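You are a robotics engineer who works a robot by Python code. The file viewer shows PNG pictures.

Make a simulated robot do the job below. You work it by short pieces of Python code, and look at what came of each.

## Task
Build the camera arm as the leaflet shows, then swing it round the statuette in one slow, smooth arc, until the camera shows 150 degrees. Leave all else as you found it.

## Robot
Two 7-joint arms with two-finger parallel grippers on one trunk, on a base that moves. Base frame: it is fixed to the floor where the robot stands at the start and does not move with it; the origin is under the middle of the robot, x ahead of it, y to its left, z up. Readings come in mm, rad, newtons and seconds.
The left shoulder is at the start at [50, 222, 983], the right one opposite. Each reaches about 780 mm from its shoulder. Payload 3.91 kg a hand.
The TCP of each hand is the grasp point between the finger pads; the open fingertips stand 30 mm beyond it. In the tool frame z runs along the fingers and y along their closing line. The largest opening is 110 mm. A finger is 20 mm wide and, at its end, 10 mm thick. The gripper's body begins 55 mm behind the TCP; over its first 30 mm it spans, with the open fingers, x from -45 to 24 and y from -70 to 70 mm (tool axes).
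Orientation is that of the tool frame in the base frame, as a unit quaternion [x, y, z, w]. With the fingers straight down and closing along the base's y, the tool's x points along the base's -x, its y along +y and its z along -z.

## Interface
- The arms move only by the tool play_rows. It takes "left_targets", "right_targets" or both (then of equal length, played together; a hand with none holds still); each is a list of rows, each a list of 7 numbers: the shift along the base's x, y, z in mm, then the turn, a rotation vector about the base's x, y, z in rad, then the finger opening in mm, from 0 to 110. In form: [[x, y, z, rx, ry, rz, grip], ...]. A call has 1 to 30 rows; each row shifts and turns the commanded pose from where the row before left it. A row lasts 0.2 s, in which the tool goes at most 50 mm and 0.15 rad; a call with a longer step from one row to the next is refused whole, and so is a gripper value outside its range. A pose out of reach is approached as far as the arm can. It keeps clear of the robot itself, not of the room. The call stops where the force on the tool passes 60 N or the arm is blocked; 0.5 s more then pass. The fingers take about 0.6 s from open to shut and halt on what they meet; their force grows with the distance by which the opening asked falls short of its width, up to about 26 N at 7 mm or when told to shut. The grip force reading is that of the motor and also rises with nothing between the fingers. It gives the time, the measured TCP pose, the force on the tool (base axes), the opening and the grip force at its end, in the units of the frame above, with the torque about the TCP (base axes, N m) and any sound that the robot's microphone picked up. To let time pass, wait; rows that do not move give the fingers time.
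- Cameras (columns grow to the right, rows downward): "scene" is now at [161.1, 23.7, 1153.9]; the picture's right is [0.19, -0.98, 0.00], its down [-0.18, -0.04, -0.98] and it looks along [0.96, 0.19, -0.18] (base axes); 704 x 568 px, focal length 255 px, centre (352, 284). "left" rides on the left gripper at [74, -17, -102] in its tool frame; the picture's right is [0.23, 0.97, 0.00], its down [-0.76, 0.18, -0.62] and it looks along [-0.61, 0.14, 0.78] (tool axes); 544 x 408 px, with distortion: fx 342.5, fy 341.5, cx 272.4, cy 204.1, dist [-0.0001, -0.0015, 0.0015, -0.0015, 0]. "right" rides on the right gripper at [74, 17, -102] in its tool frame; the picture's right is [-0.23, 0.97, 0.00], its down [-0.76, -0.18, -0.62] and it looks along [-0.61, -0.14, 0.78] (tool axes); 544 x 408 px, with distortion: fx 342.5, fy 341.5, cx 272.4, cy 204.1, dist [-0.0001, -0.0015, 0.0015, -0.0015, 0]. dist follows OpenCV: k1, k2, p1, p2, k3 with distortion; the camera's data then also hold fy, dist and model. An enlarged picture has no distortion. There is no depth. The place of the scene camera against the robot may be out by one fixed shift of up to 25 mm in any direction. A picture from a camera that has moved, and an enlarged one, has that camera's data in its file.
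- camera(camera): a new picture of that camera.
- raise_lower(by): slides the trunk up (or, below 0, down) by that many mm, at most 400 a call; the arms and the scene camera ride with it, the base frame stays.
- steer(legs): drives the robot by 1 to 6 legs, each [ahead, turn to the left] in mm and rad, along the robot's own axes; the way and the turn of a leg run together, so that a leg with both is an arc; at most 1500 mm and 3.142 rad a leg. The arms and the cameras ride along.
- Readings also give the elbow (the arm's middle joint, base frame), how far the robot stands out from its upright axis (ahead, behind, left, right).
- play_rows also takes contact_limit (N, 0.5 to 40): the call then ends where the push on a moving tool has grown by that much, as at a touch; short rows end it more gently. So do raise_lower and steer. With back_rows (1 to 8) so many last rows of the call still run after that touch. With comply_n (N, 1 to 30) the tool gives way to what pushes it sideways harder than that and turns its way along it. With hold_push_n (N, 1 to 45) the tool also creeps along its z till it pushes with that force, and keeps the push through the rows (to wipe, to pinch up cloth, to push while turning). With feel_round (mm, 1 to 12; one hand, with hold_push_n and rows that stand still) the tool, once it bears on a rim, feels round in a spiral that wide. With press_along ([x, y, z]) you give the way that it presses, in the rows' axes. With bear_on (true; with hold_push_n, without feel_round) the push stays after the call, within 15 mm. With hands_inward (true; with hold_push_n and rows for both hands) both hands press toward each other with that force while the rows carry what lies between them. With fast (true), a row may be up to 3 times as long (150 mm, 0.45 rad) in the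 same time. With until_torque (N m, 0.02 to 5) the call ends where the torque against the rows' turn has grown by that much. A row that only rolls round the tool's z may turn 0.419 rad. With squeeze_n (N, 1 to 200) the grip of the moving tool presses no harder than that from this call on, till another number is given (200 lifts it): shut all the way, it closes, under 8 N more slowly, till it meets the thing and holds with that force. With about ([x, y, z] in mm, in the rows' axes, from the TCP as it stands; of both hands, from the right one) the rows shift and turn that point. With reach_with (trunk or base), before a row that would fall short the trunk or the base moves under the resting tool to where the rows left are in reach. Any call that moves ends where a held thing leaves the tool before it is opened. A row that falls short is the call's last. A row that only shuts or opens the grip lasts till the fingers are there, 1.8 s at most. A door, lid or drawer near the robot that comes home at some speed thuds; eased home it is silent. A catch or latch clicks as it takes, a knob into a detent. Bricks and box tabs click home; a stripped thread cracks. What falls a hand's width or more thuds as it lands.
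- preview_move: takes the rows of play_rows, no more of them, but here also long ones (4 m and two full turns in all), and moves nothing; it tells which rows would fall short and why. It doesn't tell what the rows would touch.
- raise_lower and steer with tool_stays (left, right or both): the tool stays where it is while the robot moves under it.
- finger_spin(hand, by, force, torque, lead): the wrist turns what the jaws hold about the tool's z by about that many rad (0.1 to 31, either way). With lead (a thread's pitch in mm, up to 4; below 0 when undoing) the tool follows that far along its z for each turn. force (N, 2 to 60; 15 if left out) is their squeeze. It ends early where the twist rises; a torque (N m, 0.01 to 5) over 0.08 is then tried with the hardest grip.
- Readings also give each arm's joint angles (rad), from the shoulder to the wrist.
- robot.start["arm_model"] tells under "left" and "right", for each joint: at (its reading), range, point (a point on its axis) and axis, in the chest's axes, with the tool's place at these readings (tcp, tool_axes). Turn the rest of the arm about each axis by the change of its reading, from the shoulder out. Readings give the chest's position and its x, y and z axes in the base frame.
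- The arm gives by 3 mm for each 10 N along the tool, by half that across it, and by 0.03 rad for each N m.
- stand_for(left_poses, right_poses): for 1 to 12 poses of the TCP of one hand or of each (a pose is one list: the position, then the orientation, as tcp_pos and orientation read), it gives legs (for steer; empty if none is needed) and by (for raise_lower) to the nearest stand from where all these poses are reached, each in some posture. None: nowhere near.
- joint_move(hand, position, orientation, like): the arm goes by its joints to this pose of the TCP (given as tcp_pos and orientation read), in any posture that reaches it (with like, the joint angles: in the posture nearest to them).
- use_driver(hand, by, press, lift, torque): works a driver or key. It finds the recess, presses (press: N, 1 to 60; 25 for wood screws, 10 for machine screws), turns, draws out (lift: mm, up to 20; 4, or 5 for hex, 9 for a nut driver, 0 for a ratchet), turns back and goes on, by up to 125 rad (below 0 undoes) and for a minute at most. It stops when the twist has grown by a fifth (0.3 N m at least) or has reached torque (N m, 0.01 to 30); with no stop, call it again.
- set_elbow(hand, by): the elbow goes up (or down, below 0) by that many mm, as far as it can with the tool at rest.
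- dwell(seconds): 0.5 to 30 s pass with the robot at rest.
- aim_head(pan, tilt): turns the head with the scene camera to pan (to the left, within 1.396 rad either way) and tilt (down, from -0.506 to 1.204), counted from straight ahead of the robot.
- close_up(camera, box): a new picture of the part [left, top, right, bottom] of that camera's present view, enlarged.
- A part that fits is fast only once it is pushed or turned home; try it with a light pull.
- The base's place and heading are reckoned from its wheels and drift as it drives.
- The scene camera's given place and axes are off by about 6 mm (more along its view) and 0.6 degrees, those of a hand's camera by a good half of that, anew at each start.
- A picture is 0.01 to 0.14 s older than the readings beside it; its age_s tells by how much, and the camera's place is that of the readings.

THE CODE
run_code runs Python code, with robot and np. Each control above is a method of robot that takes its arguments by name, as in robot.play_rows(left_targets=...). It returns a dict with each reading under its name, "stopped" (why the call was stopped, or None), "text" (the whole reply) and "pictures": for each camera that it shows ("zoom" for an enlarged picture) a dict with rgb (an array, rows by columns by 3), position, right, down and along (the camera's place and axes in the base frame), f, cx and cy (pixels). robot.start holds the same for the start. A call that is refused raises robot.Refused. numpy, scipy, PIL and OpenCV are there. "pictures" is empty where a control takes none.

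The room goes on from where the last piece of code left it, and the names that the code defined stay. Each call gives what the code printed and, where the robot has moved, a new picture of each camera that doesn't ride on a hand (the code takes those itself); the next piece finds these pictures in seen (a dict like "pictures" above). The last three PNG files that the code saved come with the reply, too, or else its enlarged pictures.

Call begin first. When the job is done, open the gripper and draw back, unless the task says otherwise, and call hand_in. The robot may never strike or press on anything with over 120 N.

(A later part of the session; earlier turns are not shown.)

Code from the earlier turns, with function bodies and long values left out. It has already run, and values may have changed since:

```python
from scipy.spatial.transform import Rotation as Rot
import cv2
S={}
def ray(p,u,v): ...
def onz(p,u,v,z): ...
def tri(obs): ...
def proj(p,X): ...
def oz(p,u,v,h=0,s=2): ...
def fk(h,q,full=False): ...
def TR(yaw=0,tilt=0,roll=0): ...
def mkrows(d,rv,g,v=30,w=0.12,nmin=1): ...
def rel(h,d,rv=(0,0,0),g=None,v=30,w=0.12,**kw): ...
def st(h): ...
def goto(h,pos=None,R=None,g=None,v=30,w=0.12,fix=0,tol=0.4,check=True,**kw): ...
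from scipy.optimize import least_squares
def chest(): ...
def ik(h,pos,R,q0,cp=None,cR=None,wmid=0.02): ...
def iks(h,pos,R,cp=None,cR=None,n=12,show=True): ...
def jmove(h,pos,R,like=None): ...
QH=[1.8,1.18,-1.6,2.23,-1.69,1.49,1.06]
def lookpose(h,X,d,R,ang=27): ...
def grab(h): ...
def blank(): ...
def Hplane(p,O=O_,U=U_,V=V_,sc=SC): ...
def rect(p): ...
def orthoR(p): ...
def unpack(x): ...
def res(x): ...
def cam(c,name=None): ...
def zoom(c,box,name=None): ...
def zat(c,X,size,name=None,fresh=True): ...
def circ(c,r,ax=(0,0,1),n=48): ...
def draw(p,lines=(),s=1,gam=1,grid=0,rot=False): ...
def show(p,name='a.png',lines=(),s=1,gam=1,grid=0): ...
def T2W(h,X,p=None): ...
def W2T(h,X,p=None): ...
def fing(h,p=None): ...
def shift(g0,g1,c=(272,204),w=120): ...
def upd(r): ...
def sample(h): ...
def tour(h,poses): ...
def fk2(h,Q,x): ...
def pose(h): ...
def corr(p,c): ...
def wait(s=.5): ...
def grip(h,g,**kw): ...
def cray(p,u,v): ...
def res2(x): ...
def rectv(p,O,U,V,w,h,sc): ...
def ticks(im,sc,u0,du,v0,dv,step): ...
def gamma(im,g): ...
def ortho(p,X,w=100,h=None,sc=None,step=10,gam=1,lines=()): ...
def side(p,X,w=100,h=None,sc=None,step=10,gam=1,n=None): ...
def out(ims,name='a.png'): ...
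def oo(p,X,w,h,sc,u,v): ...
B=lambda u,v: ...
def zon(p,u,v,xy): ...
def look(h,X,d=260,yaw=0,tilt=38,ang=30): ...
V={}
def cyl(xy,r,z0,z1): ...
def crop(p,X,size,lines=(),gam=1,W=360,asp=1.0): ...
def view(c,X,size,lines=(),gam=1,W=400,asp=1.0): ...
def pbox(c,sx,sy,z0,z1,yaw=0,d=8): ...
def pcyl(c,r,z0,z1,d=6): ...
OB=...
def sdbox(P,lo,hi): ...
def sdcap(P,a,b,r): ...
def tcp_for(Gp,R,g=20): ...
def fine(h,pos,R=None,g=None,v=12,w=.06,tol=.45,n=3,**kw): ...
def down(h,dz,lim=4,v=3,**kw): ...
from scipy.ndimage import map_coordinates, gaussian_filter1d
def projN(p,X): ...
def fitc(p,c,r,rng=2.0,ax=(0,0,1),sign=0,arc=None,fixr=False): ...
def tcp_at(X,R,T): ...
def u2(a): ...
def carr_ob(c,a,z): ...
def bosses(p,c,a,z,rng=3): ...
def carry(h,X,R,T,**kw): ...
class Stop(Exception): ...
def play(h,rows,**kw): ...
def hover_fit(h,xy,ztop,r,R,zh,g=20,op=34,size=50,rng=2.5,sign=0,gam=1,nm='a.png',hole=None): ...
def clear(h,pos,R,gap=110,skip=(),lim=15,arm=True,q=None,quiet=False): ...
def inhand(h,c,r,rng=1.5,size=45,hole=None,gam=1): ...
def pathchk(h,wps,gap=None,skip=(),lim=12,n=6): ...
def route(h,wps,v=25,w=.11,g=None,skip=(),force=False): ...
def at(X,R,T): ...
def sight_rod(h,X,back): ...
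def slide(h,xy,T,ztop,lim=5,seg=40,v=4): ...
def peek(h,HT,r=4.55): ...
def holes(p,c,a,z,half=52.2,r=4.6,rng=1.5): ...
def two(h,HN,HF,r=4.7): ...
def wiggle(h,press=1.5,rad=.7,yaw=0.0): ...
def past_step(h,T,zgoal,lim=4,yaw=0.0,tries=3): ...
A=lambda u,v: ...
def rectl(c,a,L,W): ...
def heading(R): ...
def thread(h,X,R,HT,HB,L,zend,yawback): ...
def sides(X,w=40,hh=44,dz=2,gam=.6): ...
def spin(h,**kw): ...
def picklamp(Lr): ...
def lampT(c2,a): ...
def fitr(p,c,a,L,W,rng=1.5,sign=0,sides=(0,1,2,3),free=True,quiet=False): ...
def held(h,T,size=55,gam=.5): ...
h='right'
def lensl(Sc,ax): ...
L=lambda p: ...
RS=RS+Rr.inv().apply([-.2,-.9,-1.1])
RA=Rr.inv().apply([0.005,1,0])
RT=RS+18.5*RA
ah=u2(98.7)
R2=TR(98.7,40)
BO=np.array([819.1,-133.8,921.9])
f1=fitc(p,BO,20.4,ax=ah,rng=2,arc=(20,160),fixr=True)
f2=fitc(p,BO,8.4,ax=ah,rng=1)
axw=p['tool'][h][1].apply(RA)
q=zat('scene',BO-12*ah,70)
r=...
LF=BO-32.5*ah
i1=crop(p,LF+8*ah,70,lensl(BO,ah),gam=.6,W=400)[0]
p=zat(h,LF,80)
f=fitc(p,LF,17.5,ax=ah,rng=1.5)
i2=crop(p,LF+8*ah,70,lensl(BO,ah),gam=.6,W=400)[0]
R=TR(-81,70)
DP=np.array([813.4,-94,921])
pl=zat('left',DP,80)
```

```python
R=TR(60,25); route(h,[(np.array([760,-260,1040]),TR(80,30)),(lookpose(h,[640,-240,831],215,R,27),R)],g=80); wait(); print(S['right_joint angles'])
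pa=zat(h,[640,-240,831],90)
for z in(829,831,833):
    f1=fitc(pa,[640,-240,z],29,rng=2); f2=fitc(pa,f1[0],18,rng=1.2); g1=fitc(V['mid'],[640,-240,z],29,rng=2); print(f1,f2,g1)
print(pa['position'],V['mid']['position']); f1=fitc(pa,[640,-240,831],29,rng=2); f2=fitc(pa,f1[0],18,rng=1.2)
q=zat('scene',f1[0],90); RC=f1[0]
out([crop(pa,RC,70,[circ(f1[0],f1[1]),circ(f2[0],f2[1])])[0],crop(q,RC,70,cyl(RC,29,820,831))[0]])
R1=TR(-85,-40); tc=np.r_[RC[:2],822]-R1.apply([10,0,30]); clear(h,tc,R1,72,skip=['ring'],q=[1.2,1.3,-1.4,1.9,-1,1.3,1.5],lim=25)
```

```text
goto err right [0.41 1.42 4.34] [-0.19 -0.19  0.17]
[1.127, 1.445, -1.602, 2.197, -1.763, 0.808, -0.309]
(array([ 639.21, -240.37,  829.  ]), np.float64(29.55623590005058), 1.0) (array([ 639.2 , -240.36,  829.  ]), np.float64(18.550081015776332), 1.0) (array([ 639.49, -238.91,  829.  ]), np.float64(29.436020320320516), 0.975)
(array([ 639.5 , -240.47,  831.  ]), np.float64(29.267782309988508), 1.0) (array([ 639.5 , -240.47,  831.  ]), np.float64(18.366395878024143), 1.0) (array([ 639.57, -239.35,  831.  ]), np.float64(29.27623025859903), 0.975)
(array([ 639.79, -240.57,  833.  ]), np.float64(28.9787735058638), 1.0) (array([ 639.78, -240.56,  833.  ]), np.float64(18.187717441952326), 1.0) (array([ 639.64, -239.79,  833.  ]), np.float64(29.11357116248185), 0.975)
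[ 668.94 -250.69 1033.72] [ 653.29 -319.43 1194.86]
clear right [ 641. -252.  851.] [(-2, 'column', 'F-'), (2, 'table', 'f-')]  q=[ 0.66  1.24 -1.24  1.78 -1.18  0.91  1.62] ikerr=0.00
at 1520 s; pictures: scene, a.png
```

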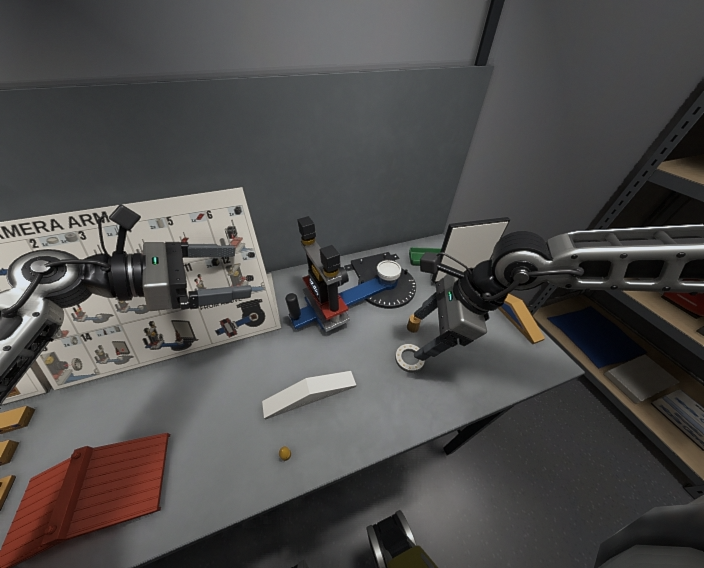

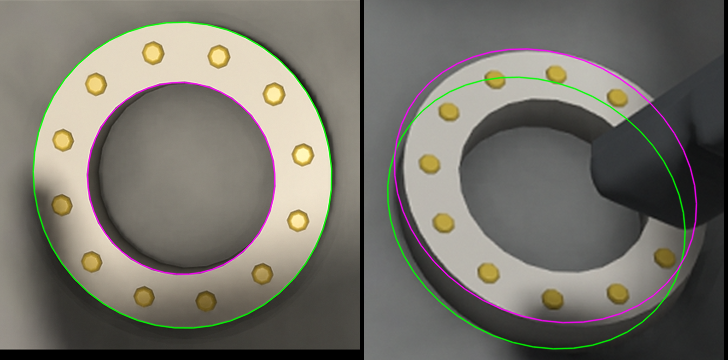

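```python
R1=TR(-112,-40); tc=np.r_[RC[:2],822.3]-R1.apply([10,0,30]); clear(h,tc,R1,70,skip=['ring'],q=[1.2,1.3,-1.4,1.9,-1,1.3,1.5],lim=25)
route(h,[(np.array([650,-280,980]),TR(20,0)),(np.array([650,-280,980]),TR(-60,-15)),(tc+[0,0,100],R1),(tc+[0,0,35],R1)],g=70,v=20); print(S['right_joint angles'],S['right_elbow'])
print(fine(h,tc+[0,0,16],R1,v=5,n=2)); print(fine(h,tc,R1,v=2.5,n=3,tol=.35,contact_limit=3)); st(h)
grip(h,0,squeeze_n=200); wait(); st(h); del OB['ring']; Rg=pose(h)[1]
p=zat(h,RC,90); f1=fitc(p,RC,29.25,rng=1.5); f2=fitc(p,RC,18.35,rng=1.5); print(f1,f2); GT=W2T(h,RC); print(GT,W2T(h,f2[0],p)); GT[1]=0; GA=Rg.inv().apply([0,0,-1])
ims=[crop(p,RC,75,[circ(f1[0],f1[1]),circ(f2[0],f2[1])],W=300,gam=.8)[0]]
for d in([0,0,12],[0,0,20],[0,0,30]):
    rel(h,d,v=6); wait(); ims.append(held(h,GT,75,.8))
out(ims)
```

```text
clear right [ 635. -251.  852.] [(2, 'table', 'f-'), (8, 'column', 'F-')]  q=[ 0.51  1.38 -1.23  1.99 -1.4   0.48  2.16] ikerr=0.00
  path {'column': (8, 'F-')} 
  goto err right [-2.13 -1.67 -2.65] [ 0.12 -0.09  0.27]
  goto err right [ 1.41 -1.26  2.73] [ 0.1   0.02 -0.13]
[0.949, 1.45, -1.628, 2.075, -1.36, 0.469, 2.201] [398.7, -514.7, 1183.9]
(array([-0.66, -0.05, -0.57]), array([0.09, 0.05, 0.26]))
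(array([-1.23,  0.22,  0.89]), array([-0.14,  0.13,  0.19]))
right: p=[ 636.38 -251.47  850.82] F=[0.4, 0.3, -0.4] T=[0.01, 0.03, -0.01] gap=69.9 gf=0.1 t=1534.5
right: p=[ 636.43 -251.17  850.76] F=[-0.1, 0.1, 0.9] T=[0.02, 0.0, -0.03] gap=56.1 gf=26.3 t=1536.0
(array([ 641.53, -239.24,  831.  ]), np.float64(29.74317935713878), 0.8166666666666667) (array([ 641.51, -239.41,  831.  ]), np.float64(18.624841898576072), 0.9)
[ 4.3   1.21 22.24] [ 2.83 -0.24 23.21]
at 1541 s; pictures: scene, a.png
```

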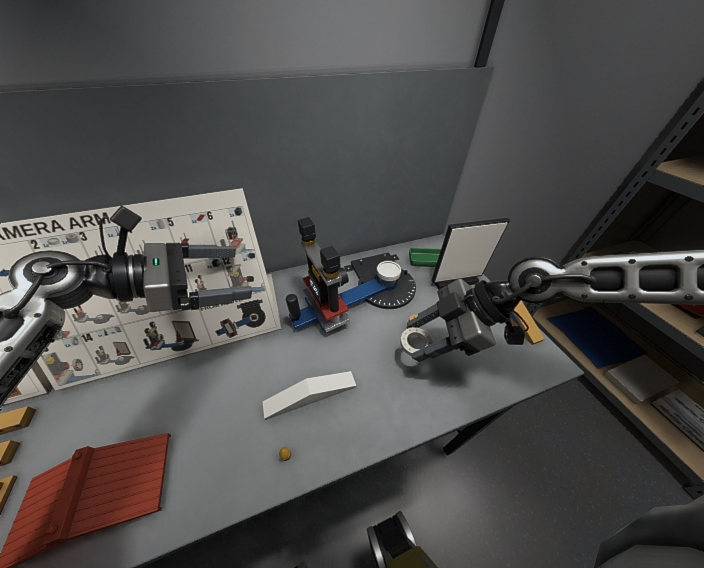

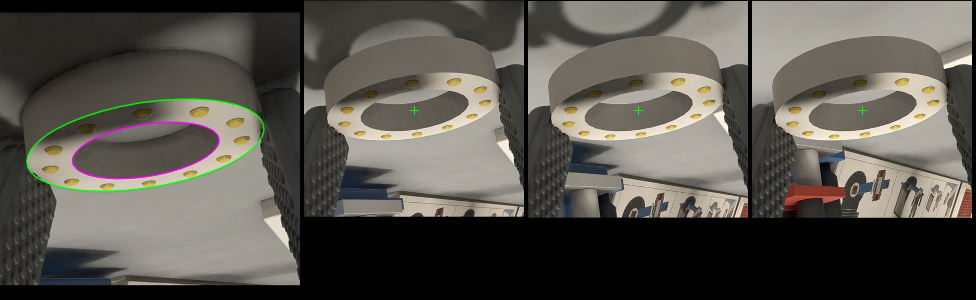

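```python
print(list(OB.keys()))
st('right'); st('left')
print(GT,GA)
```

```text
['leaf', 'wall', 'table', 'screen', 'pedO', 'pedW', 'column', 'finial', 'roof', 'shrinebase', 'beams', 'handle', 'arm', 'pins', 'base', 'tray', 'riser', 'carriage', 'rodN', 'rodF', 'spF', 'statue', 'finial2', 'leftparts', 'altar', 'spN', 'red', 'cambody', 'tubeF', 'tubeN', 'bar', 'nutN', 'nutF', 'lampF', 'lampN', 'lens']
right: p=[ 635.24 -253.33  912.74] F=[-0.1, -0.8, -0.5] T=[-0.02, 0.03, 0.0] gap=56.1 gf=26.0 t=1540.9
left: p=[ 812.56   52.99 1013.96] F=[0.2, -0.6, -0.7] T=[0.01, -0.02, 0.01] gap=109.6 gf=0.0 t=1540.9
[ 4.3   0.   22.24] [0.65 0.   0.76]
at 1541 s; pictures: none, as the robot has not moved
```

```python
pr=cam('right'); ps=cam('scene'); pl=cam('left')
out([draw(pr,[T2W('right',[GT],pr)],gam=.7),draw(ps,gam=.8)],'a.png')
out([draw(pl,gam=.7)],'b.png')
print(list(V.keys()))
print(BO if 'BO' in globals() else None, ah if 'ah' in globals() else None)
import os; print([f for f in os.listdir('.') if f.endswith('png')])
```

```text
['dish', 'grey', 't1', 'lens', 'nut1', 't2', 'sp1', 'car', 'car_f', 'scr', 'mid', 'midf', 'hr', 'red', 'redon', 'front', 'lensf']
[ 819.1 -133.8  921.9] [-0.15  0.99  0.  ]
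['r.png', 'a.png', 'c.png', 'z3.png', 'z1.png', 'n.png', 'l.png', 'z2.png', 'b.png']
at 1541 s; pictures: a.png, b.png
```

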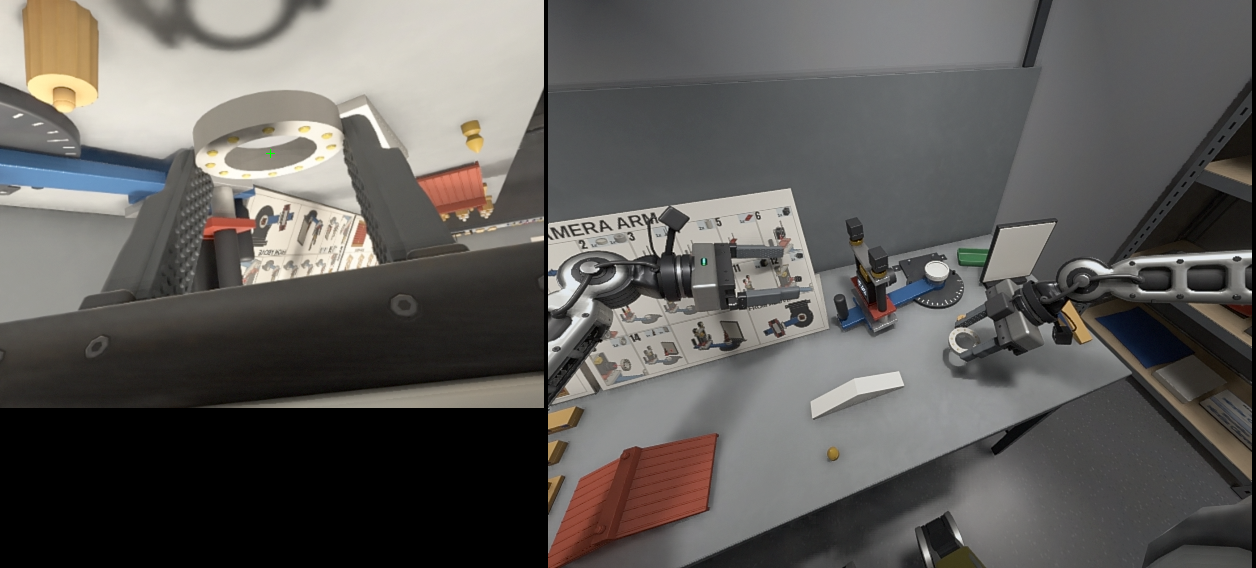

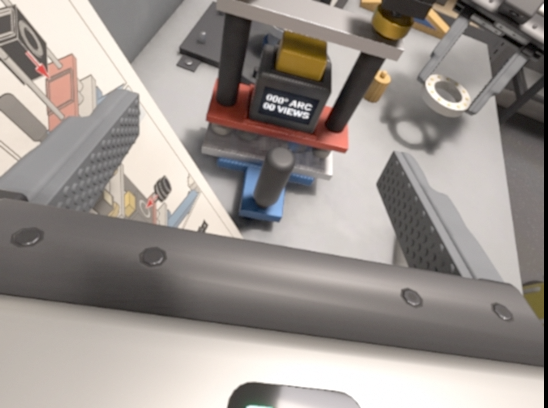

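```python
h='right'
Xr=T2W(h,GT); axw=-pose(h)[1].apply(GA); print(Xr,axw)
ims=[]; obs={}
for c in ['left','scene','right']:
    p=zat(c,Xr,95); obs[c]=p
    c1,r1,q1=fitc(p,Xr,18.35,rng=4,ax=axw); c2,r2,q2=fitc(p,c1,18.35,rng=1,ax=axw,fixr=True)
    print(c,c2,r1,q1,q2,W2T(h,c2,p))
    ims.append(crop(p,Xr,85,[circ(c2,18.35,axw),circ(c2,29.25,axw),circ(c2-axw*11,29.25,axw)],gam=.8,W=420)[0])
    obs[c]=(p,c2)
out(ims)
```

```text
[ 639.42 -243.09  892.97] [ 0. -0.  1.]
left [ 637.03 -243.55  892.97] 18.293854125432393 0.975 0.925 [ 5.32  2.03 21.38]
scene [ 638.31 -244.54  892.97] 18.265685316794816 0.95 0.9 [ 5.64  0.48 21.1 ]
right [ 640.77 -240.92  892.97] 18.711454644938442 0.85 0.4 [ 2.55 -0.36 23.65]
at 1541 s; pictures: a.png
```

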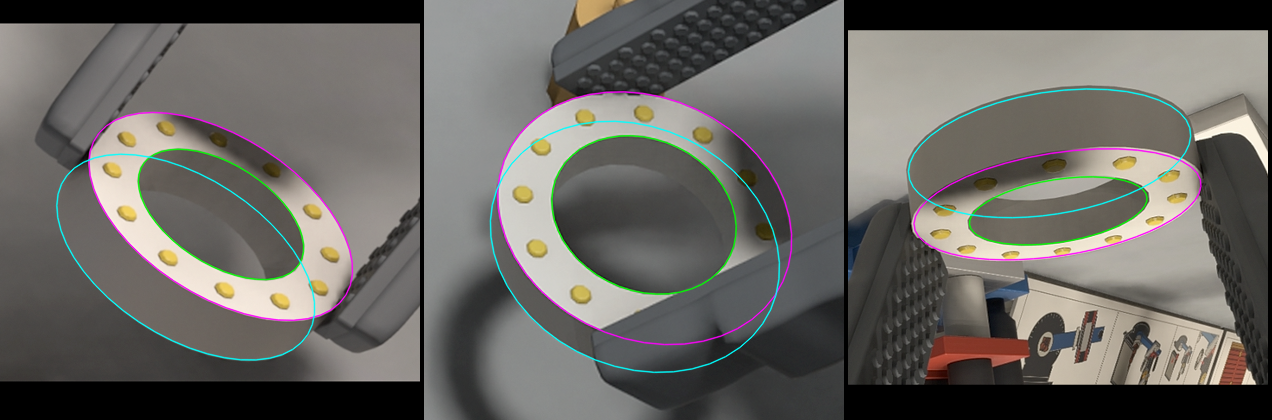

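```python
def edgefit(ps,model,x0,rngs=(2.0,1.0,.5),prior=None):
    "model(x)-> list of (pts Nx3, normals-in-3D Nx3, view index). fits x to the strongest edges"
    x=np.array(x0,float); imgs=[np.log(cv2.GaussianBlur(p['rgb'].astype(np.float32),(0,0),1.0)+15) for p in ps]
    for rg in rngs:
        T=[]
        for P,k in model(x):
            p=ps[k]; uv=projN(p,P); t=np.gradient(uv,axis=0); t/=np.linalg.norm(t,axis=1)[:,None]; n=np.c_[-t[:,1],t[:,0]]
            sc=p['f']/np.mean((P-p['position'])@p['along']); s=np.arange(-rg*sc,rg*sc,.25)
            U=uv[:,None,:]+s[None,:,None]*n[:,None,:]
            gs=np.stack([gaussian_filter1d(map_coordinates(imgs[k][...,c],[U[...,1],U[...,0]],order=1,mode='nearest'),3,axis=1,order=1,mode='nearest') for c in range(3)])
            gm=np.sqrt((gs**2).sum(0)); j=gm.argmax(1); ok=(j>0)&(j<len(s)-1)
            T.append((uv+s[j][:,None]*n,n,ok,sc))
        def f(xx):
            r=[(((projN(ps[k],P)-t)*n).sum(1)/sc)[ok] for (P,k),(t,n,ok,sc) in zip(model(xx),T)]
            if prior is not None: r.append(prior(xx))
            return np.concatenate(r)
        sol=least_squares(f,x,loss='soft_l1',f_scale=.15); sol=least_squares(f,sol.x,loss='cauchy',f_scale=.1); x=sol.x
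    return x,float((abs(sol.fun)<.15).mean())
def ringfit(p,T0,A0,h='right'):
    t,R=p['tool'][h]
    def mk(x):
        A=Rot.from_rotvec(np.cross(A0,[0,1,0])*x[3]+np.array([0,1,0])*x[4]).apply(A0); return t+R.apply(x[:3]),R.apply(A),A
    def model(x):
        c,a,_=mk(x); e1=R.apply([0,1,0]); e1=e1-a*(e1@a); e1/=np.linalg.norm(e1); e2=np.cross(a,e1)
        if e2@(p['position']-c)<0: e2=-e2
        def C(c,r,a0,a1): th=np.radians(np.linspace(a0,a1,80)); return c+r*(np.cos(th)[:,None]*e1+np.sin(th)[:,None]*e2)
        return [(C(c,18.35,0,358),0),(C(c,29.25,0,358),0),(C(c+a*11,29.25,25,155),0)]
    x,q=edgefit([p],model,[*T0,0,0],rngs=(1.5,1,.6,.4)); return x[:3],mk(x)[2],q,[m[0] for m in model(x)]
p=obs['right'][0]
T,A,q,L=ringfit(p,[3,0,23.2],GA); print(T,A,q,np.degrees(np.arctan2(A[0],A[2])))
out([crop(p,T2W(h,T,p),75,L,gam=.8,W=600)[0]])
R1=pose(h)[1]
for ang in [0,45,90,135,180]:
    Rr=R1*Rot.from_euler('z',-ang,degrees=True); clear(h,[636,-253,985],Rr,gap=58,lim=40)
```

```text
[ 3.68 -0.02 21.66] [ 0.64 -0.    0.77] 0.975 40.017937232288986
clear right [ 636. -253.  985.] []  q=[ 0.59  1.62 -0.97  2.24 -1.25  0.69  2.32] ikerr=0.00
clear right [ 636. -253.  985.] []  q=[ 0.61  1.62 -0.99  2.24 -1.25  0.69  1.53] ikerr=0.00
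clear right [ 636. -253.  985.] []  q=[ 0.6   1.62 -0.97  2.24 -1.25  0.69  0.74] ikerr=0.00
clear right [ 636. -253.  985.] []  q=[ 0.55  1.63 -0.93  2.24 -1.25  0.69 -0.04] ikerr=0.00
clear right [ 636. -253.  985.] []  q=[ 0.53  1.63 -0.91  2.24 -1.25  0.68 -0.83] ikerr=0.00
at 1541 s; pictures: a.png
```

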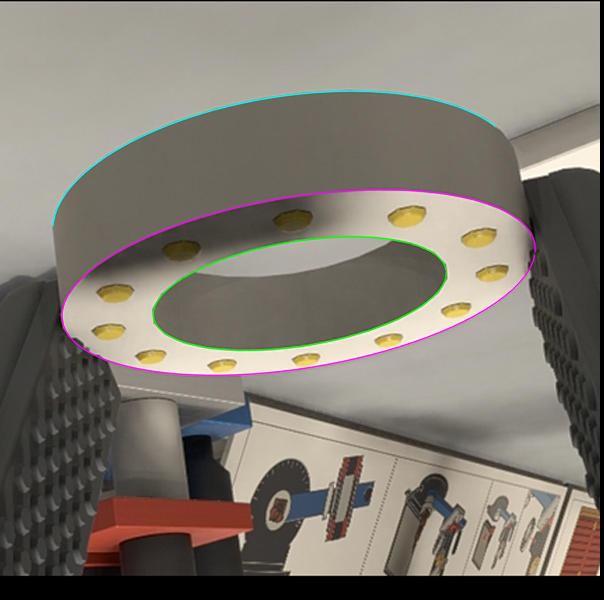

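```python
GT=T.copy(); GA=A/np.linalg.norm(A)
p0,R1=pose(h)
for ang in [45,90,135,180]:
    Rr=R1*Rot.from_euler('z',-ang,degrees=True); clear(h,p0,Rr,gap=58,lim=40)
def ringchk():
    p=zat(h,T2W(h,GT),95); T,A,q,L=ringfit(p,GT,GA); print('ring',T,'%.1f'%np.degrees(np.arctan2(A[0],A[2])),'%.1f'%np.degrees(A[1]),'q%.2f'%q,'gap',S['right_finger_gap']); return T,A,crop(p,T2W(h,T,p),75,L,gam=.8,W=300)[0]
ims=[]
for ang in [60,120,180]:
    goto(h,p0,R1*Rot.from_euler('z',-ang,degrees=True),v=10,w=.06)
    ims.append(ringchk()[2]); print(S['right_joint angles'])
out(ims)
```

```text
clear right [ 635. -253.  913.] []  q=[ 0.48  1.5  -1.06  2.13 -1.36  0.57  1.45] ikerr=0.00
clear right [ 635. -253.  913.] []  q=[ 0.45  1.5  -1.03  2.13 -1.37  0.57  0.67] ikerr=0.00
clear right [ 635. -253.  913.] [(27, 'column', 'f+')]  q=[ 0.47  1.5  -1.05  2.13 -1.36  0.57 -0.12] ikerr=0.00
clear right [ 635. -253.  913.] [(29, 'column', 'f+')]  q=[ 0.43  1.5  -1.    2.13 -1.37  0.57 -0.9 ] ikerr=0.00
ring [ 3.73  0.04 21.57] 40.1 -0.0 q0.92 gap 56.1
[0.925, 1.504, -1.518, 2.131, -1.353, 0.538, 1.194]
ring [ 3.94  0.09 21.2 ] 40.2 -0.0 q0.95 gap 56.1
[0.88, 1.51, -1.475, 2.135, -1.358, 0.534, 0.154]
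ring [ 3.8   0.03 21.35] 40.0 0.0 q0.94 gap 56.1
[0.838, 1.506, -1.428, 2.128, -1.344, 0.553, -0.911]
at 1553 s; pictures: scene, a.png
```

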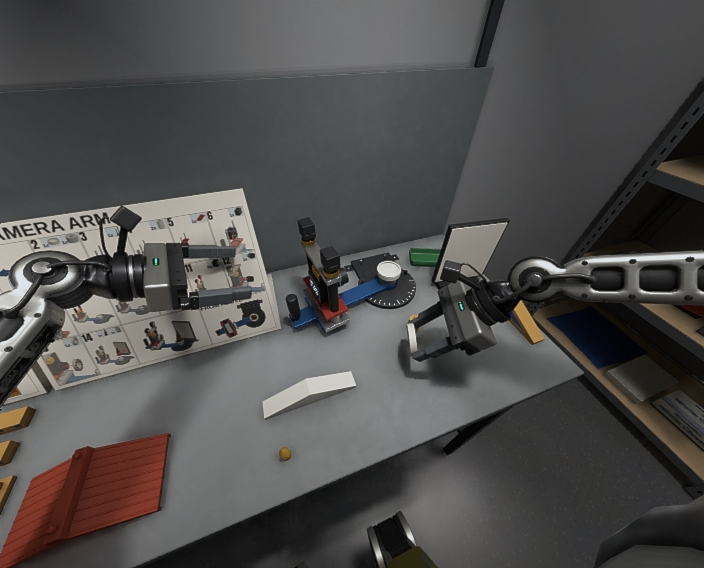

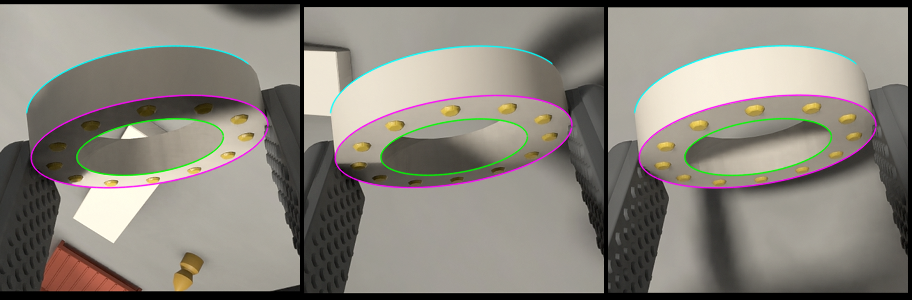

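```python
RI=TR(98.7,50); LF=np.array([823.5,-165.9,922.3]); ah=np.r_[u2(98.7)[:2],0]
GB=GT+GA*11
print(RI.apply(GA))
for d in [25,0,-12]:
    clear(h,tcp_at(LF-ah*d,RI,GB),RI,gap=58,lim=30,skip=('lens',))
clear(h,tcp_at(LF+ah*12,RI,GB),RI,gap=72,lim=30,skip=('lens',))
P1=tcp_at(LF-ah*30,RI,GB); print(P1)
p0,R0=pose(h)
wps=[(np.r_[p0[:2],950],R0),(np.array([720,-235,955]),TR(85,46)),(P1+[0,0,15],RI),(P1,RI)]
print(pathchk(h,wps,gap=58))
```

```text
[-0.15  0.99  0.  ]
clear right [ 832. -220.  933.] [(12, 'screen', 'fore')]  q=[ 1.16  0.7  -1.35  0.9  -0.9   1.39 -1.72] ikerr=0.00
clear right [ 828. -196.  933.] [(23, 'screen', 'fore')]  q=[ 1.14  0.69 -1.34  0.98 -0.92  1.34 -1.66] ikerr=0.00
clear right [ 826. -184.  933.] [(21, 'cambody', 'f+'), (28, 'red', 'f+'), (29, 'screen', 'fore')]  q=[ 1.14  0.69 -1.33  1.02 -0.93  1.31 -1.63] ikerr=0.00
clear right [ 826. -184.  933.] [(22, 'cambody', 'f+'), (28, 'red', 'f+'), (29, 'screen', 'fore')]  q=[ 1.14  0.69 -1.33  1.02 -0.93  1.31 -1.63] ikerr=0.00
[ 832.61 -225.16  933.4 ]
True
at 1553 s; pictures: scene
```

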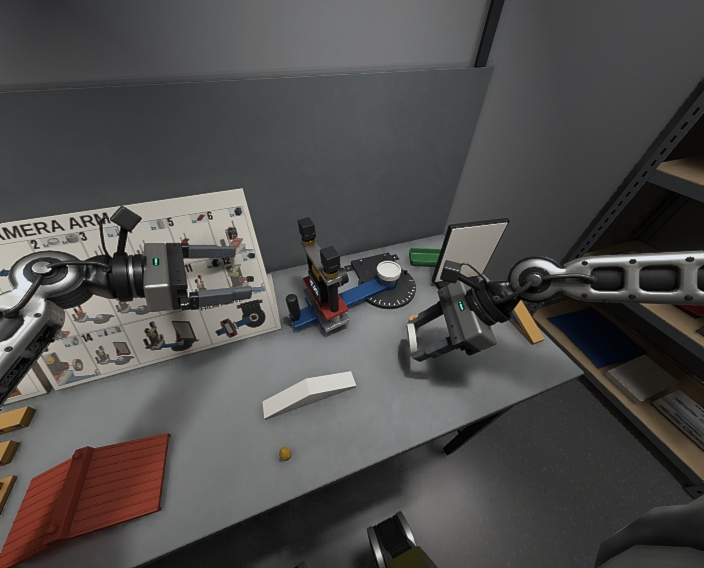

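```python
from scipy.spatial.transform import Slerp
def sweep(h,wps,gap,skip=(),lim=30,n=4,q=None,start=None):
    p0,R0=pose(h) if start is None else start; q=np.array(S[h+'_joint angles']) if q is None else q
    for p1,R1_ in wps:
        sl=Slerp([0,1],Rot.concatenate([R0,R1_]))
        for s in np.linspace(0,1,n+1)[1:]:
            pp=p0+(np.array(p1)-p0)*s; RR=sl(s); q,e,el,mg=ik(h,pp,RR,q,wmid=.005)
            r=clear(h,pp,RR,gap=gap,skip=skip,lim=lim,q=q,quiet=True); print(pp.round(),sorted(r),q.round(2),'e%.2f'%e,el.round())
        p0,R0=np.array(p1,float),R1_
P1=tcp_at(LF-ah*16,RI,GB)
wps=[(np.r_[p0[:2],965],R0),(np.array([730,-225,970]),TR(80,44)),(P1+[0,0,25],RI),(P1,RI)]
sweep(h,wps,58,skip=('lens',))
print(S['right_elbow'],S['chest position'])
```

```text
[ 634. -254.  926.] [] [ 0.37  1.52 -0.91  2.15 -1.36  0.61 -0.88] e0.00 [ 377. -518. 1194.]
[ 634. -254.  939.] [] [ 0.31  1.55 -0.81  2.18 -1.34  0.62 -0.87] e0.00 [ 374. -519. 1202.]
[ 634. -254.  952.] [] [ 0.31  1.57 -0.78  2.2  -1.31  0.64 -0.86] e0.00 [ 372. -520. 1210.]
[ 634. -254.  965.] [] [ 0.31  1.6  -0.75  2.22 -1.28  0.65 -0.85] e0.00 [ 370. -520. 1218.]
[ 658. -246.  966.] [] [ 0.47  1.48 -0.82  2.13 -1.29  0.78 -0.88] e0.00 [ 386. -517. 1186.]
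[ 682. -239.  968.] [] [ 0.63  1.37 -0.93  2.03 -1.27  0.87 -0.93] e0.00 [ 407. -511. 1166.]
[ 706. -232.  969.] [] [ 0.73  1.28 -0.98  1.92 -1.24  0.94 -0.99] e0.00 [ 431. -502. 1150.]
[ 730. -225.  970.] [] [ 0.86  1.19 -1.07  1.81 -1.19  1.   -1.06] e0.00 [ 456. -492. 1143.]
[ 755. -222.  967.] [] [ 0.97  1.1  -1.17  1.64 -1.1   1.07 -1.21] e0.00 [ 484. -478. 1139.]
[ 780. -218.  964.] [] [ 1.06  0.99 -1.24  1.46 -1.02  1.16 -1.35] e0.00 [ 513. -461. 1137.]
[ 805. -215.  961.] [] [ 1.14  0.87 -1.31  1.25 -0.95  1.26 -1.5 ] e0.00 [ 543. -438. 1137.]
[ 830. -211.  958.] [] [ 1.21  0.73 -1.38  0.99 -0.87  1.37 -1.66] e0.00 [ 575. -406. 1139.]
[ 830. -211.  952.] [] [ 1.2   0.73 -1.38  0.98 -0.88  1.37 -1.67] e0.00 [ 575. -405. 1136.]
[ 830. -211.  946.] [(26, 'screen', 'fore')] [ 1.19  0.72 -1.37  0.96 -0.88  1.37 -1.68] e0.00 [ 575. -403. 1133.]
[ 830. -211.  940.] [(21, 'screen', 'fore')] [ 1.17  0.71 -1.37  0.95 -0.89  1.37 -1.69] e0.00 [ 576. -401. 1130.]
[ 830. -211.  933.] [(16, 'screen', 'fore')] [ 1.16  0.7  -1.36  0.93 -0.89  1.37 -1.71] e0.00 [ 576. -398. 1127.]
[383.0, -518.8, 1193.0] [303.7, 0.2, 1218.3]
at 1553 s; pictures: none, as the robot has not moved
```

```python
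goto(h,*wps[0],v=8); ringchk()
goto(h,*wps[1],v=10,w=.05); ringchk()
goto(h,*wps[2],v=10,w=.05); ringchk(); print(S['right_elbow'],S['right_joint angles'])
clear(h,P1,RI,gap=58,lim=30,skip=('lens',))
print(fine(h,P1,RI,v=6,contact_limit=5))
T,A,im=ringchk()
pr=zat(h,LF-ah*8,110); ps=zat('scene',LF-ah*8,110)
L=lambda p:[circ(LF,17.5,ah),circ(T2W(h,GB,p),29.25,ah)]
out([crop(pr,LF-ah*8,90,L(pr),gam=.6,W=500)[0],crop(ps,LF-ah*8,90,L(ps),gam=.6,W=500)[0]])
```

```text
ring [ 3.84  0.04 21.33] 40.0 0.0 q0.92 gap 56.1
ring [ 3.86  0.08 21.28] 40.1 0.0 q0.93 gap 56.1
ring [ 4.09  0.17 20.86] 40.3 -0.0 q0.87 gap 56.1
[573.4, -404.2, 1129.3] [1.155, 0.719, -1.267, 0.981, -0.962, 1.407, -1.635]
clear right [ 830. -211.  933.] [(16, 'screen', 'fore')]  q=[ 1.16  0.69 -1.36  0.92 -0.89  1.37 -1.71] ikerr=0.00
(array([-0.02,  0.02, -0.43]), array([ 0.38,  0.17, -0.03]))
ring [ 4.03  0.15 20.99] 40.2 0.1 q0.80 gap 56.1
at 1563 s; pictures: scene, a.png
```

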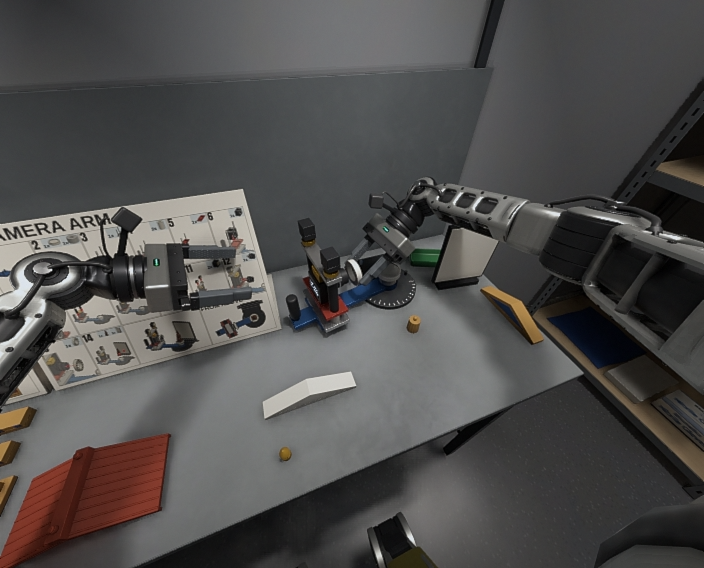

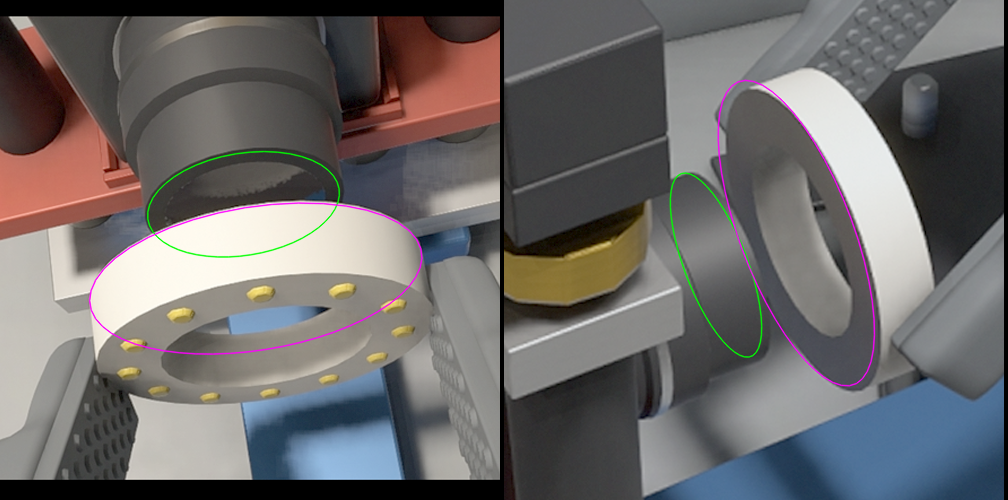

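```python
tv=np.array([ah[1],-ah[0],0]); zv=np.array([0,0,1.])
def arcp(c,r,a0,a1,n=60): th=np.radians(np.linspace(a0,a1,n)); return c+r*(np.cos(th)[:,None]*tv+np.sin(th)[:,None]*zv)
def sil(p,c,r,l0,l1,sgn):
    d=p['position']-c; d=d-ah*(d@ah); D=np.linalg.norm(d); a=np.arctan2(d@zv,d@tv)+sgn*np.arccos(r/D)
    return c+r*(np.cos(a)*tv+np.sin(a)*zv)+np.linspace(l0,l1,30)[:,None]*ah
def mR(x):
    c=LF+x[0]*tv+x[1]*zv+x[2]*ah
    return [(arcp(c,17.5,5,165),0),(sil(pr,c,17.5,1,11,1),0),(sil(pr,c,17.5,1,11,-1),0),(arcp(c+12*ah,20,20,160),0)]
x,q=edgefit([pr],mR,[0,0,0],rngs=(1.2,.8,.5),prior=lambda x:np.array([x[1]*.15])); print('right cam: lens offset t,z,a',x,q)
i1=crop(pr,LF+ah*5,60,[m[0] for m in mR(x)],gam=.5,W=560)[0]; xr=x
cb=T2W(h,GB,ps)
def mS(x):
    c=cb+x[0]*tv+x[1]*zv+x[2]*ah
    return [(arcp(c,18.35,0,358),0),(arcp(c,29.25,60,300),0),(arcp(c-11*ah,29.25,80,170),0)]
x1,q=edgefit([ps],mS,[0,0,-1.3],rngs=(1.5,.8,.5),prior=lambda x:np.array([x[0]*.3])); print('head: ring',x1,q)
def mL(x):
    c=LF+x[0]*tv+x[1]*zv+x[2]*ah
    return [(arcp(c,17.5,70,215),0),(sil(ps,c,17.5,1,6,1),0),(sil(ps,c,17.5,1,6,-1),0)]
x2,q=edgefit([ps],mL,[0,0,-1.3],rngs=(1.5,.8,.5),prior=lambda x:np.array([x[0]*.3])); print('head: lens',x2,q)
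i2=crop(ps,LF-ah*8,70,[m[0] for m in mS(x1)+mL(x2)],gam=.5,W=560)[0]
out([i1,i2]); print('ring rear centre rel LF',[(cb-LF)@v for v in(tv,zv,ah)])
```

```text
right cam: lens offset t,z,a [ 0.88  5.27 -2.97] 0.8011049723756906
head: ring [-2.94  0.87  0.15] 0.6022099447513812
head: lens [-8.09  7.63  2.52] 0.8677685950413223
ring rear centre rel LF [np.float64(0.02088959572275912), np.float64(0.21791416317944368), np.float64(-16.105799070320863)]
at 1563 s; pictures: a.png
```

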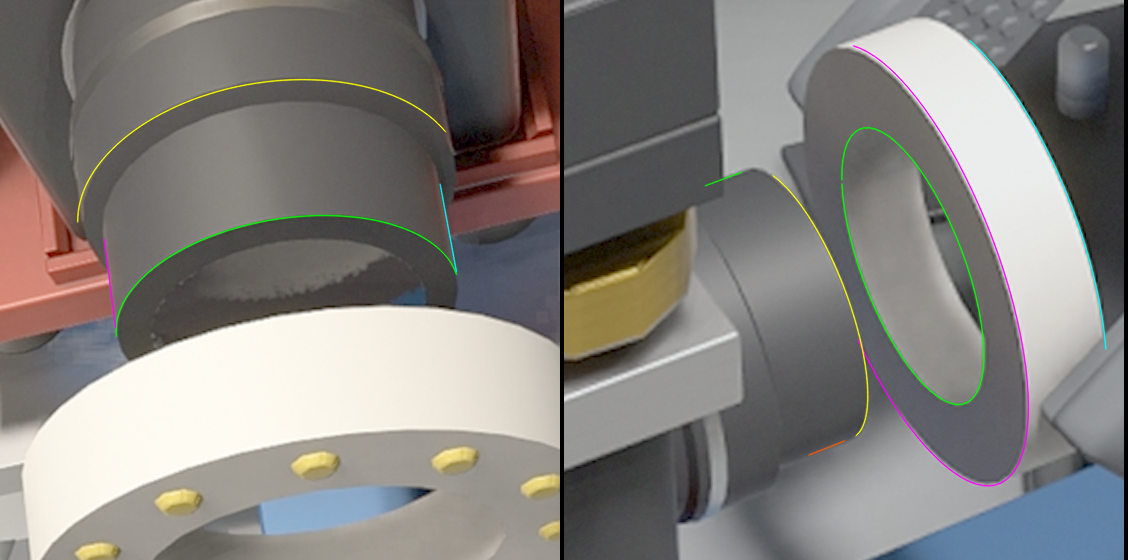

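```python
def mR(x):
    c=LF+x[0]*tv+x[1]*ah; r=x[2]
    return [(arcp(c,r,5,175),0),(sil(pr,c,r,1,11,1),0),(sil(pr,c,r,1,11,-1),0)]
x,q=edgefit([pr],mR,[0,0,18],rngs=(1.2,.8,.5)); print('right cam: lens t,a,r',x,q)
i1=crop(pr,LF+ah*5,60,[m[0] for m in mR(x)],gam=.5,W=560)[0]; xr=x
def mS(x):
    c=cb+x[0]*zv+x[1]*ah
    return [(arcp(c,x[2],0,358),0),(arcp(c,x[3],0,358),0)]
x1,q=edgefit([ps],mS,[-1,-1.3,18.35,29.25],rngs=(1.5,.8,.5)); print('head: ring z,a,ri,ro',x1,q)
def mL(x):
    c=LF+x[0]*zv+x[1]*ah; r=x[2]
    return [(arcp(c,r,70,215),0),(sil(ps,c,r,1,6,1),0),(sil(ps,c,r,1,6,-1),0)]
x2,q=edgefit([ps],mL,[0,-1.3,18],rngs=(1.5,.8,.5)); print('head: lens z,a,r',x2,q)
i2=crop(ps,LF-ah*8,70,[m[0] for m in mS(x1)+mL(x2)],gam=.5,W=560)[0]
out([i1,i2]); d=LF-ps['position']; print([d@v for v in(tv,zv,ah)]); d=LF-pr['position']; print([d@v for v in(tv,zv,ah)])
```

```text
right cam: lens t,a,r [ 0.26  0.1  18.2 ] 0.7916666666666666
head: ring z,a,ri,ro [-2.45 -1.44 18.47 28.94] 0.8416666666666667
head: lens z,a,r [-1.13 -1.56 17.89] 0.8333333333333334
[np.float64(359.5022360983862), np.float64(-388.3586323926879), np.float64(-179.85727390842632)]
[np.float64(-16.200386783607723), np.float64(-127.81911037265786), np.float64(73.92308361413751)]
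at 1563 s; pictures: a.png
```

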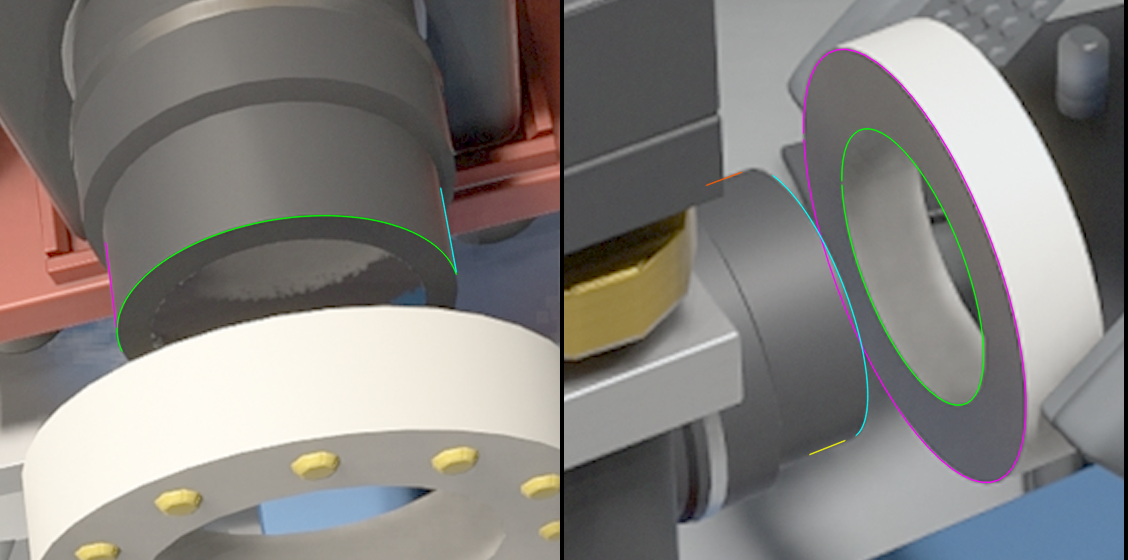

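```python
LF2=LF+0.26*tv+0.9*zv
print(fine(h,tcp_at(LF2-ah*6,RI,GB),RI,v=3,contact_limit=4,tol=.3))
def meas():
    global pr,ps,cb
    pr=zat(h,LF-ah*4,110); ps=zat('scene',LF-ah*4,110); cb=T2W(h,GB,ps)
    def mR(x):
        c=LF2+x[0]*tv+x[1]*ah
        return [(sil(pr,c,x[2],3,11,1),0),(sil(pr,c,x[2],3,11,-1),0),(arcp(c+12*ah,x[3],20,160),0)]
    x,q=edgefit([pr],mR,[0,0,18,20.5],rngs=(1.2,.8,.5)); print('right cam: lens t,a,r',x,q)
    i1=crop(pr,LF,75,[m[0] for m in mR(x)],gam=.5,W=500)[0]
    def mS(x):
        c=cb+x[0]*zv+x[1]*ah
        return [(arcp(c,18.4,120,260),0),(arcp(c,29,60,300),0)]
    x1,q=edgefit([ps],mS,[-2.4,-1.4],rngs=(1.5,.8,.5)); print('head: ring z,a',x1,q)
    def mL(x):
        c=LF2+x[0]*zv+x[1]*ah
        return [(arcp(c,18,70,215),0),(sil(ps,c,18,1,6,1),0),(sil(ps,c,18,1,6,-1),0)]
    x2,q=edgefit([ps],mL,[-1.8,-1.5],rngs=(1.5,.8,.5)); print('head: lens z,a',x2,q)
    i2=crop(ps,LF-ah*4,75,[m[0] for m in mS(x1)+mL(x2)],gam=.5,W=500)[0]
    print('ring rear centre rel LF2',np.array([(cb-LF2)@v for v in(tv,zv,ah)])); out([i1,i2])
meas(); st(h)
```

```text
(array([0.05, 0.13, 0.1 ]), array([ 0.26,  0.18, -0.03]))
right cam: lens t,a,r [ 0.08  0.33 18.29 20.03] 0.675
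head: ring z,a [-1.4  -0.85] 0.7416666666666667
head: lens z,a [-2.16 -1.34] 0.9166666666666666
ring rear centre rel LF2 [-0.06 -0.25 -6.18]
right: p=[ 829.19 -201.53  934.2 ] F=[-0.6, -0.5, -0.4] T=[-0.02, -0.01, -0.01] gap=56.1 gf=26.6 t=1565.7
at 1566 s; pictures: scene, a.png
```

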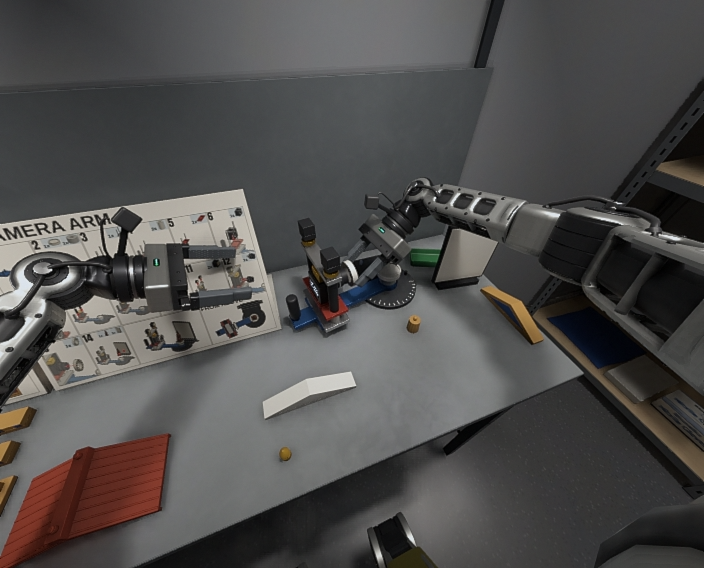

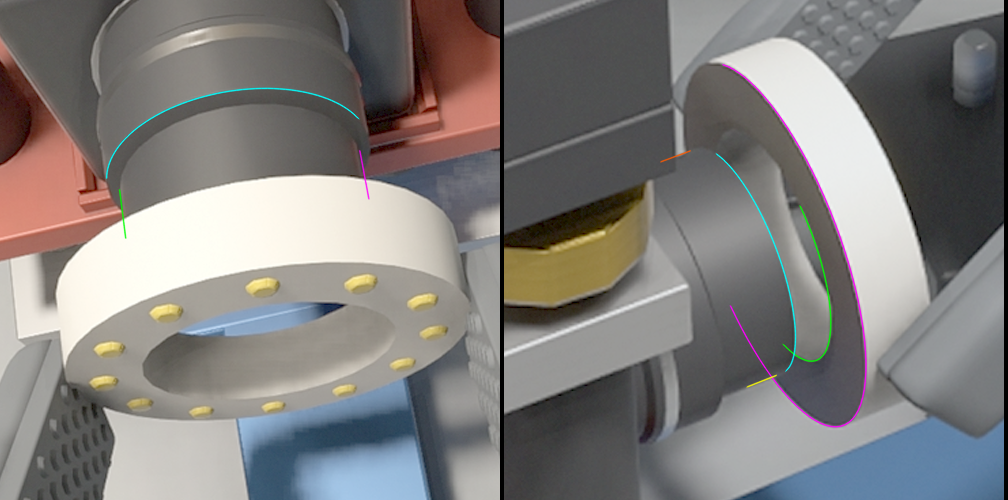

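```python
LF2=LF2-0.3*zv
def rs():
    cb=T2W(h,GB); print('ring rel',np.array([(cb-LF2)@v for v in(tv,zv,ah)]).round(2),'F',np.array([np.array(S['right_wrist_force'])@v for v in(tv,zv,ah)]).round(1),S['right_torque'],S['right_finger_gap'])
fine(h,tcp_at(LF2-ah*2,RI,GB),RI,v=1.5,contact_limit=3,tol=.3); rs()
r=rel(h,ah*7,v=.7,contact_limit=3); rs()
p=zat(h,LF,110); out([crop(p,LF,75,gam=.5,W=500)[0]])
```

```text
ring rel [ 0.04 -1.17 -3.82] F [-0.4 -0.4  1. ] [-0.04, 0.02, 0.04] 56.1
ring rel [-0.09 -0.88  5.1 ] F [-0.5 -0.4 -0.5] [0.03, 0.01, 0.01] 56.1
at 1571 s; pictures: scene, a.png
```

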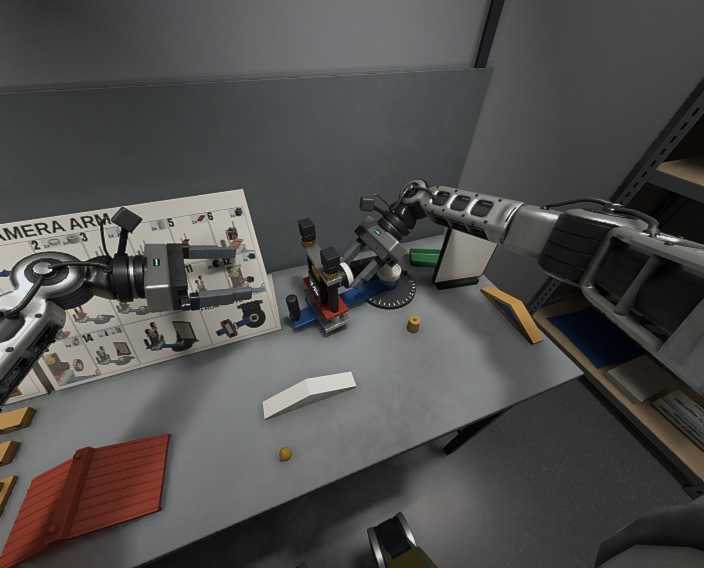

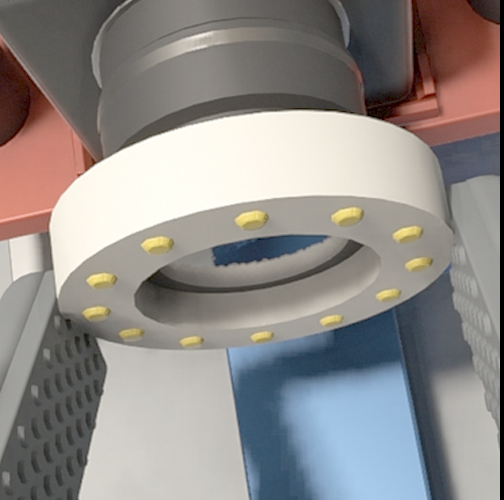

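```python
r=rel(h,ah*9,v=.7,contact_limit=6); rs(); print(r['text'][:300])
p=zat(h,LF,110); ps=zat('scene',LF,110); out([crop(p,LF,75,gam=.5,W=500)[0],crop(ps,LF,75,gam=.5,W=500)[0]])
```

```text
>> heard: snap
ring rel [ 0.09 -0.19 11.99] F [-1.8  0.5 -4.2] [0.0, 0.0, 0.04] 56.1
clock: 1574.1
left_tcp_pos: [813.0, 51.8, 1013.5]
left_orientation: [0.627, -0.53, 0.433, 0.372]
left_wrist_force: [0.1, 0.0, -0.1]
left_torque: [-0.01, 0.01, 0.01]
left_finger_gap: 109.6
left_grip_force: 0.0
left_joint angles: [0.684, 0.518, -0.642, 1.515, -1.372, 1.049, -1.033]
left_elbow: [532.7,
at 1574 s; pictures: scene, a.png
```

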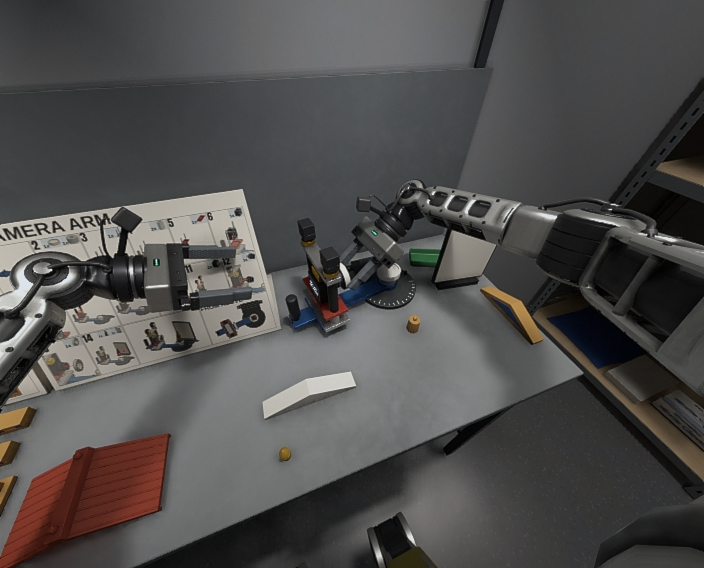

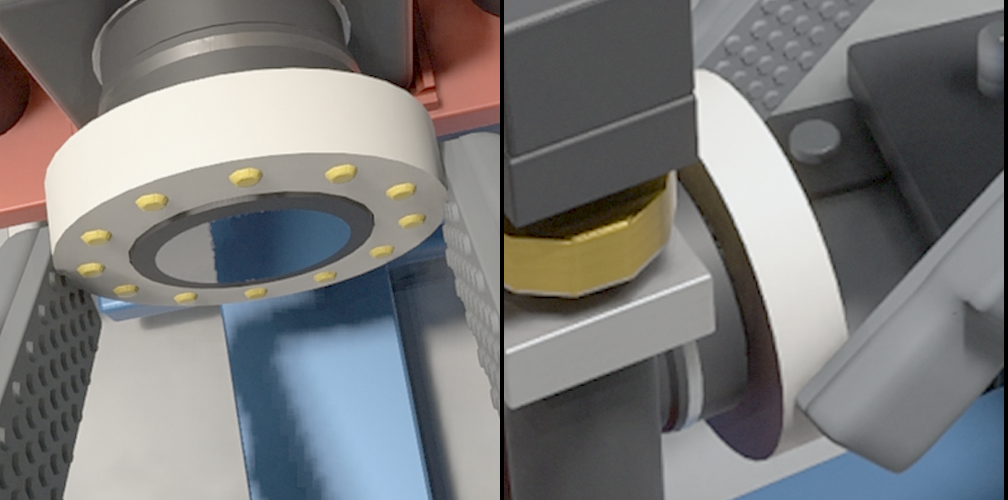

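```python
rel(h,-ah*.8,v=1); rs()
grip(h,76); st(h)
rel(h,-ah*20+[0,0,25],v=6,contact_limit=4)
OB['ring']=np.vstack([circ(LF+ah*k,r_,ah,36) for k in(0,6,12) for r_ in(20,29)])
p=zat(h,LF,120); ps=zat('scene',LF,120); out([crop(p,LF,90,gam=.5,W=500)[0],crop(ps,LF,90,gam=.5,W=500)[0]]); st(h)
print(OB['leaf'].min(0),OB['leaf'].max(0))
```

```text
ring rel [ 0.2  -0.12 11.68] F [ 1.6  2.3 -2.4] [0.03, 0.01, 0.02] 56.1
right: p=[ 826.1  -182.05  932.76] F=[-0.5, 0.0, -0.8] T=[0.0, -0.02, 0.03] gap=76.0 gf=0.1 t=1575.1
right: p=[ 829.34 -203.41  957.77] F=[-0.6, 0.6, 0.4] T=[-0.02, 0.03, 0.02] gap=76.0 gf=0.1 t=1576.9
[804.98  -6.   820.  ] [ 959.28  870.   1090.  ]
at 1577 s; pictures: scene, a.png
```

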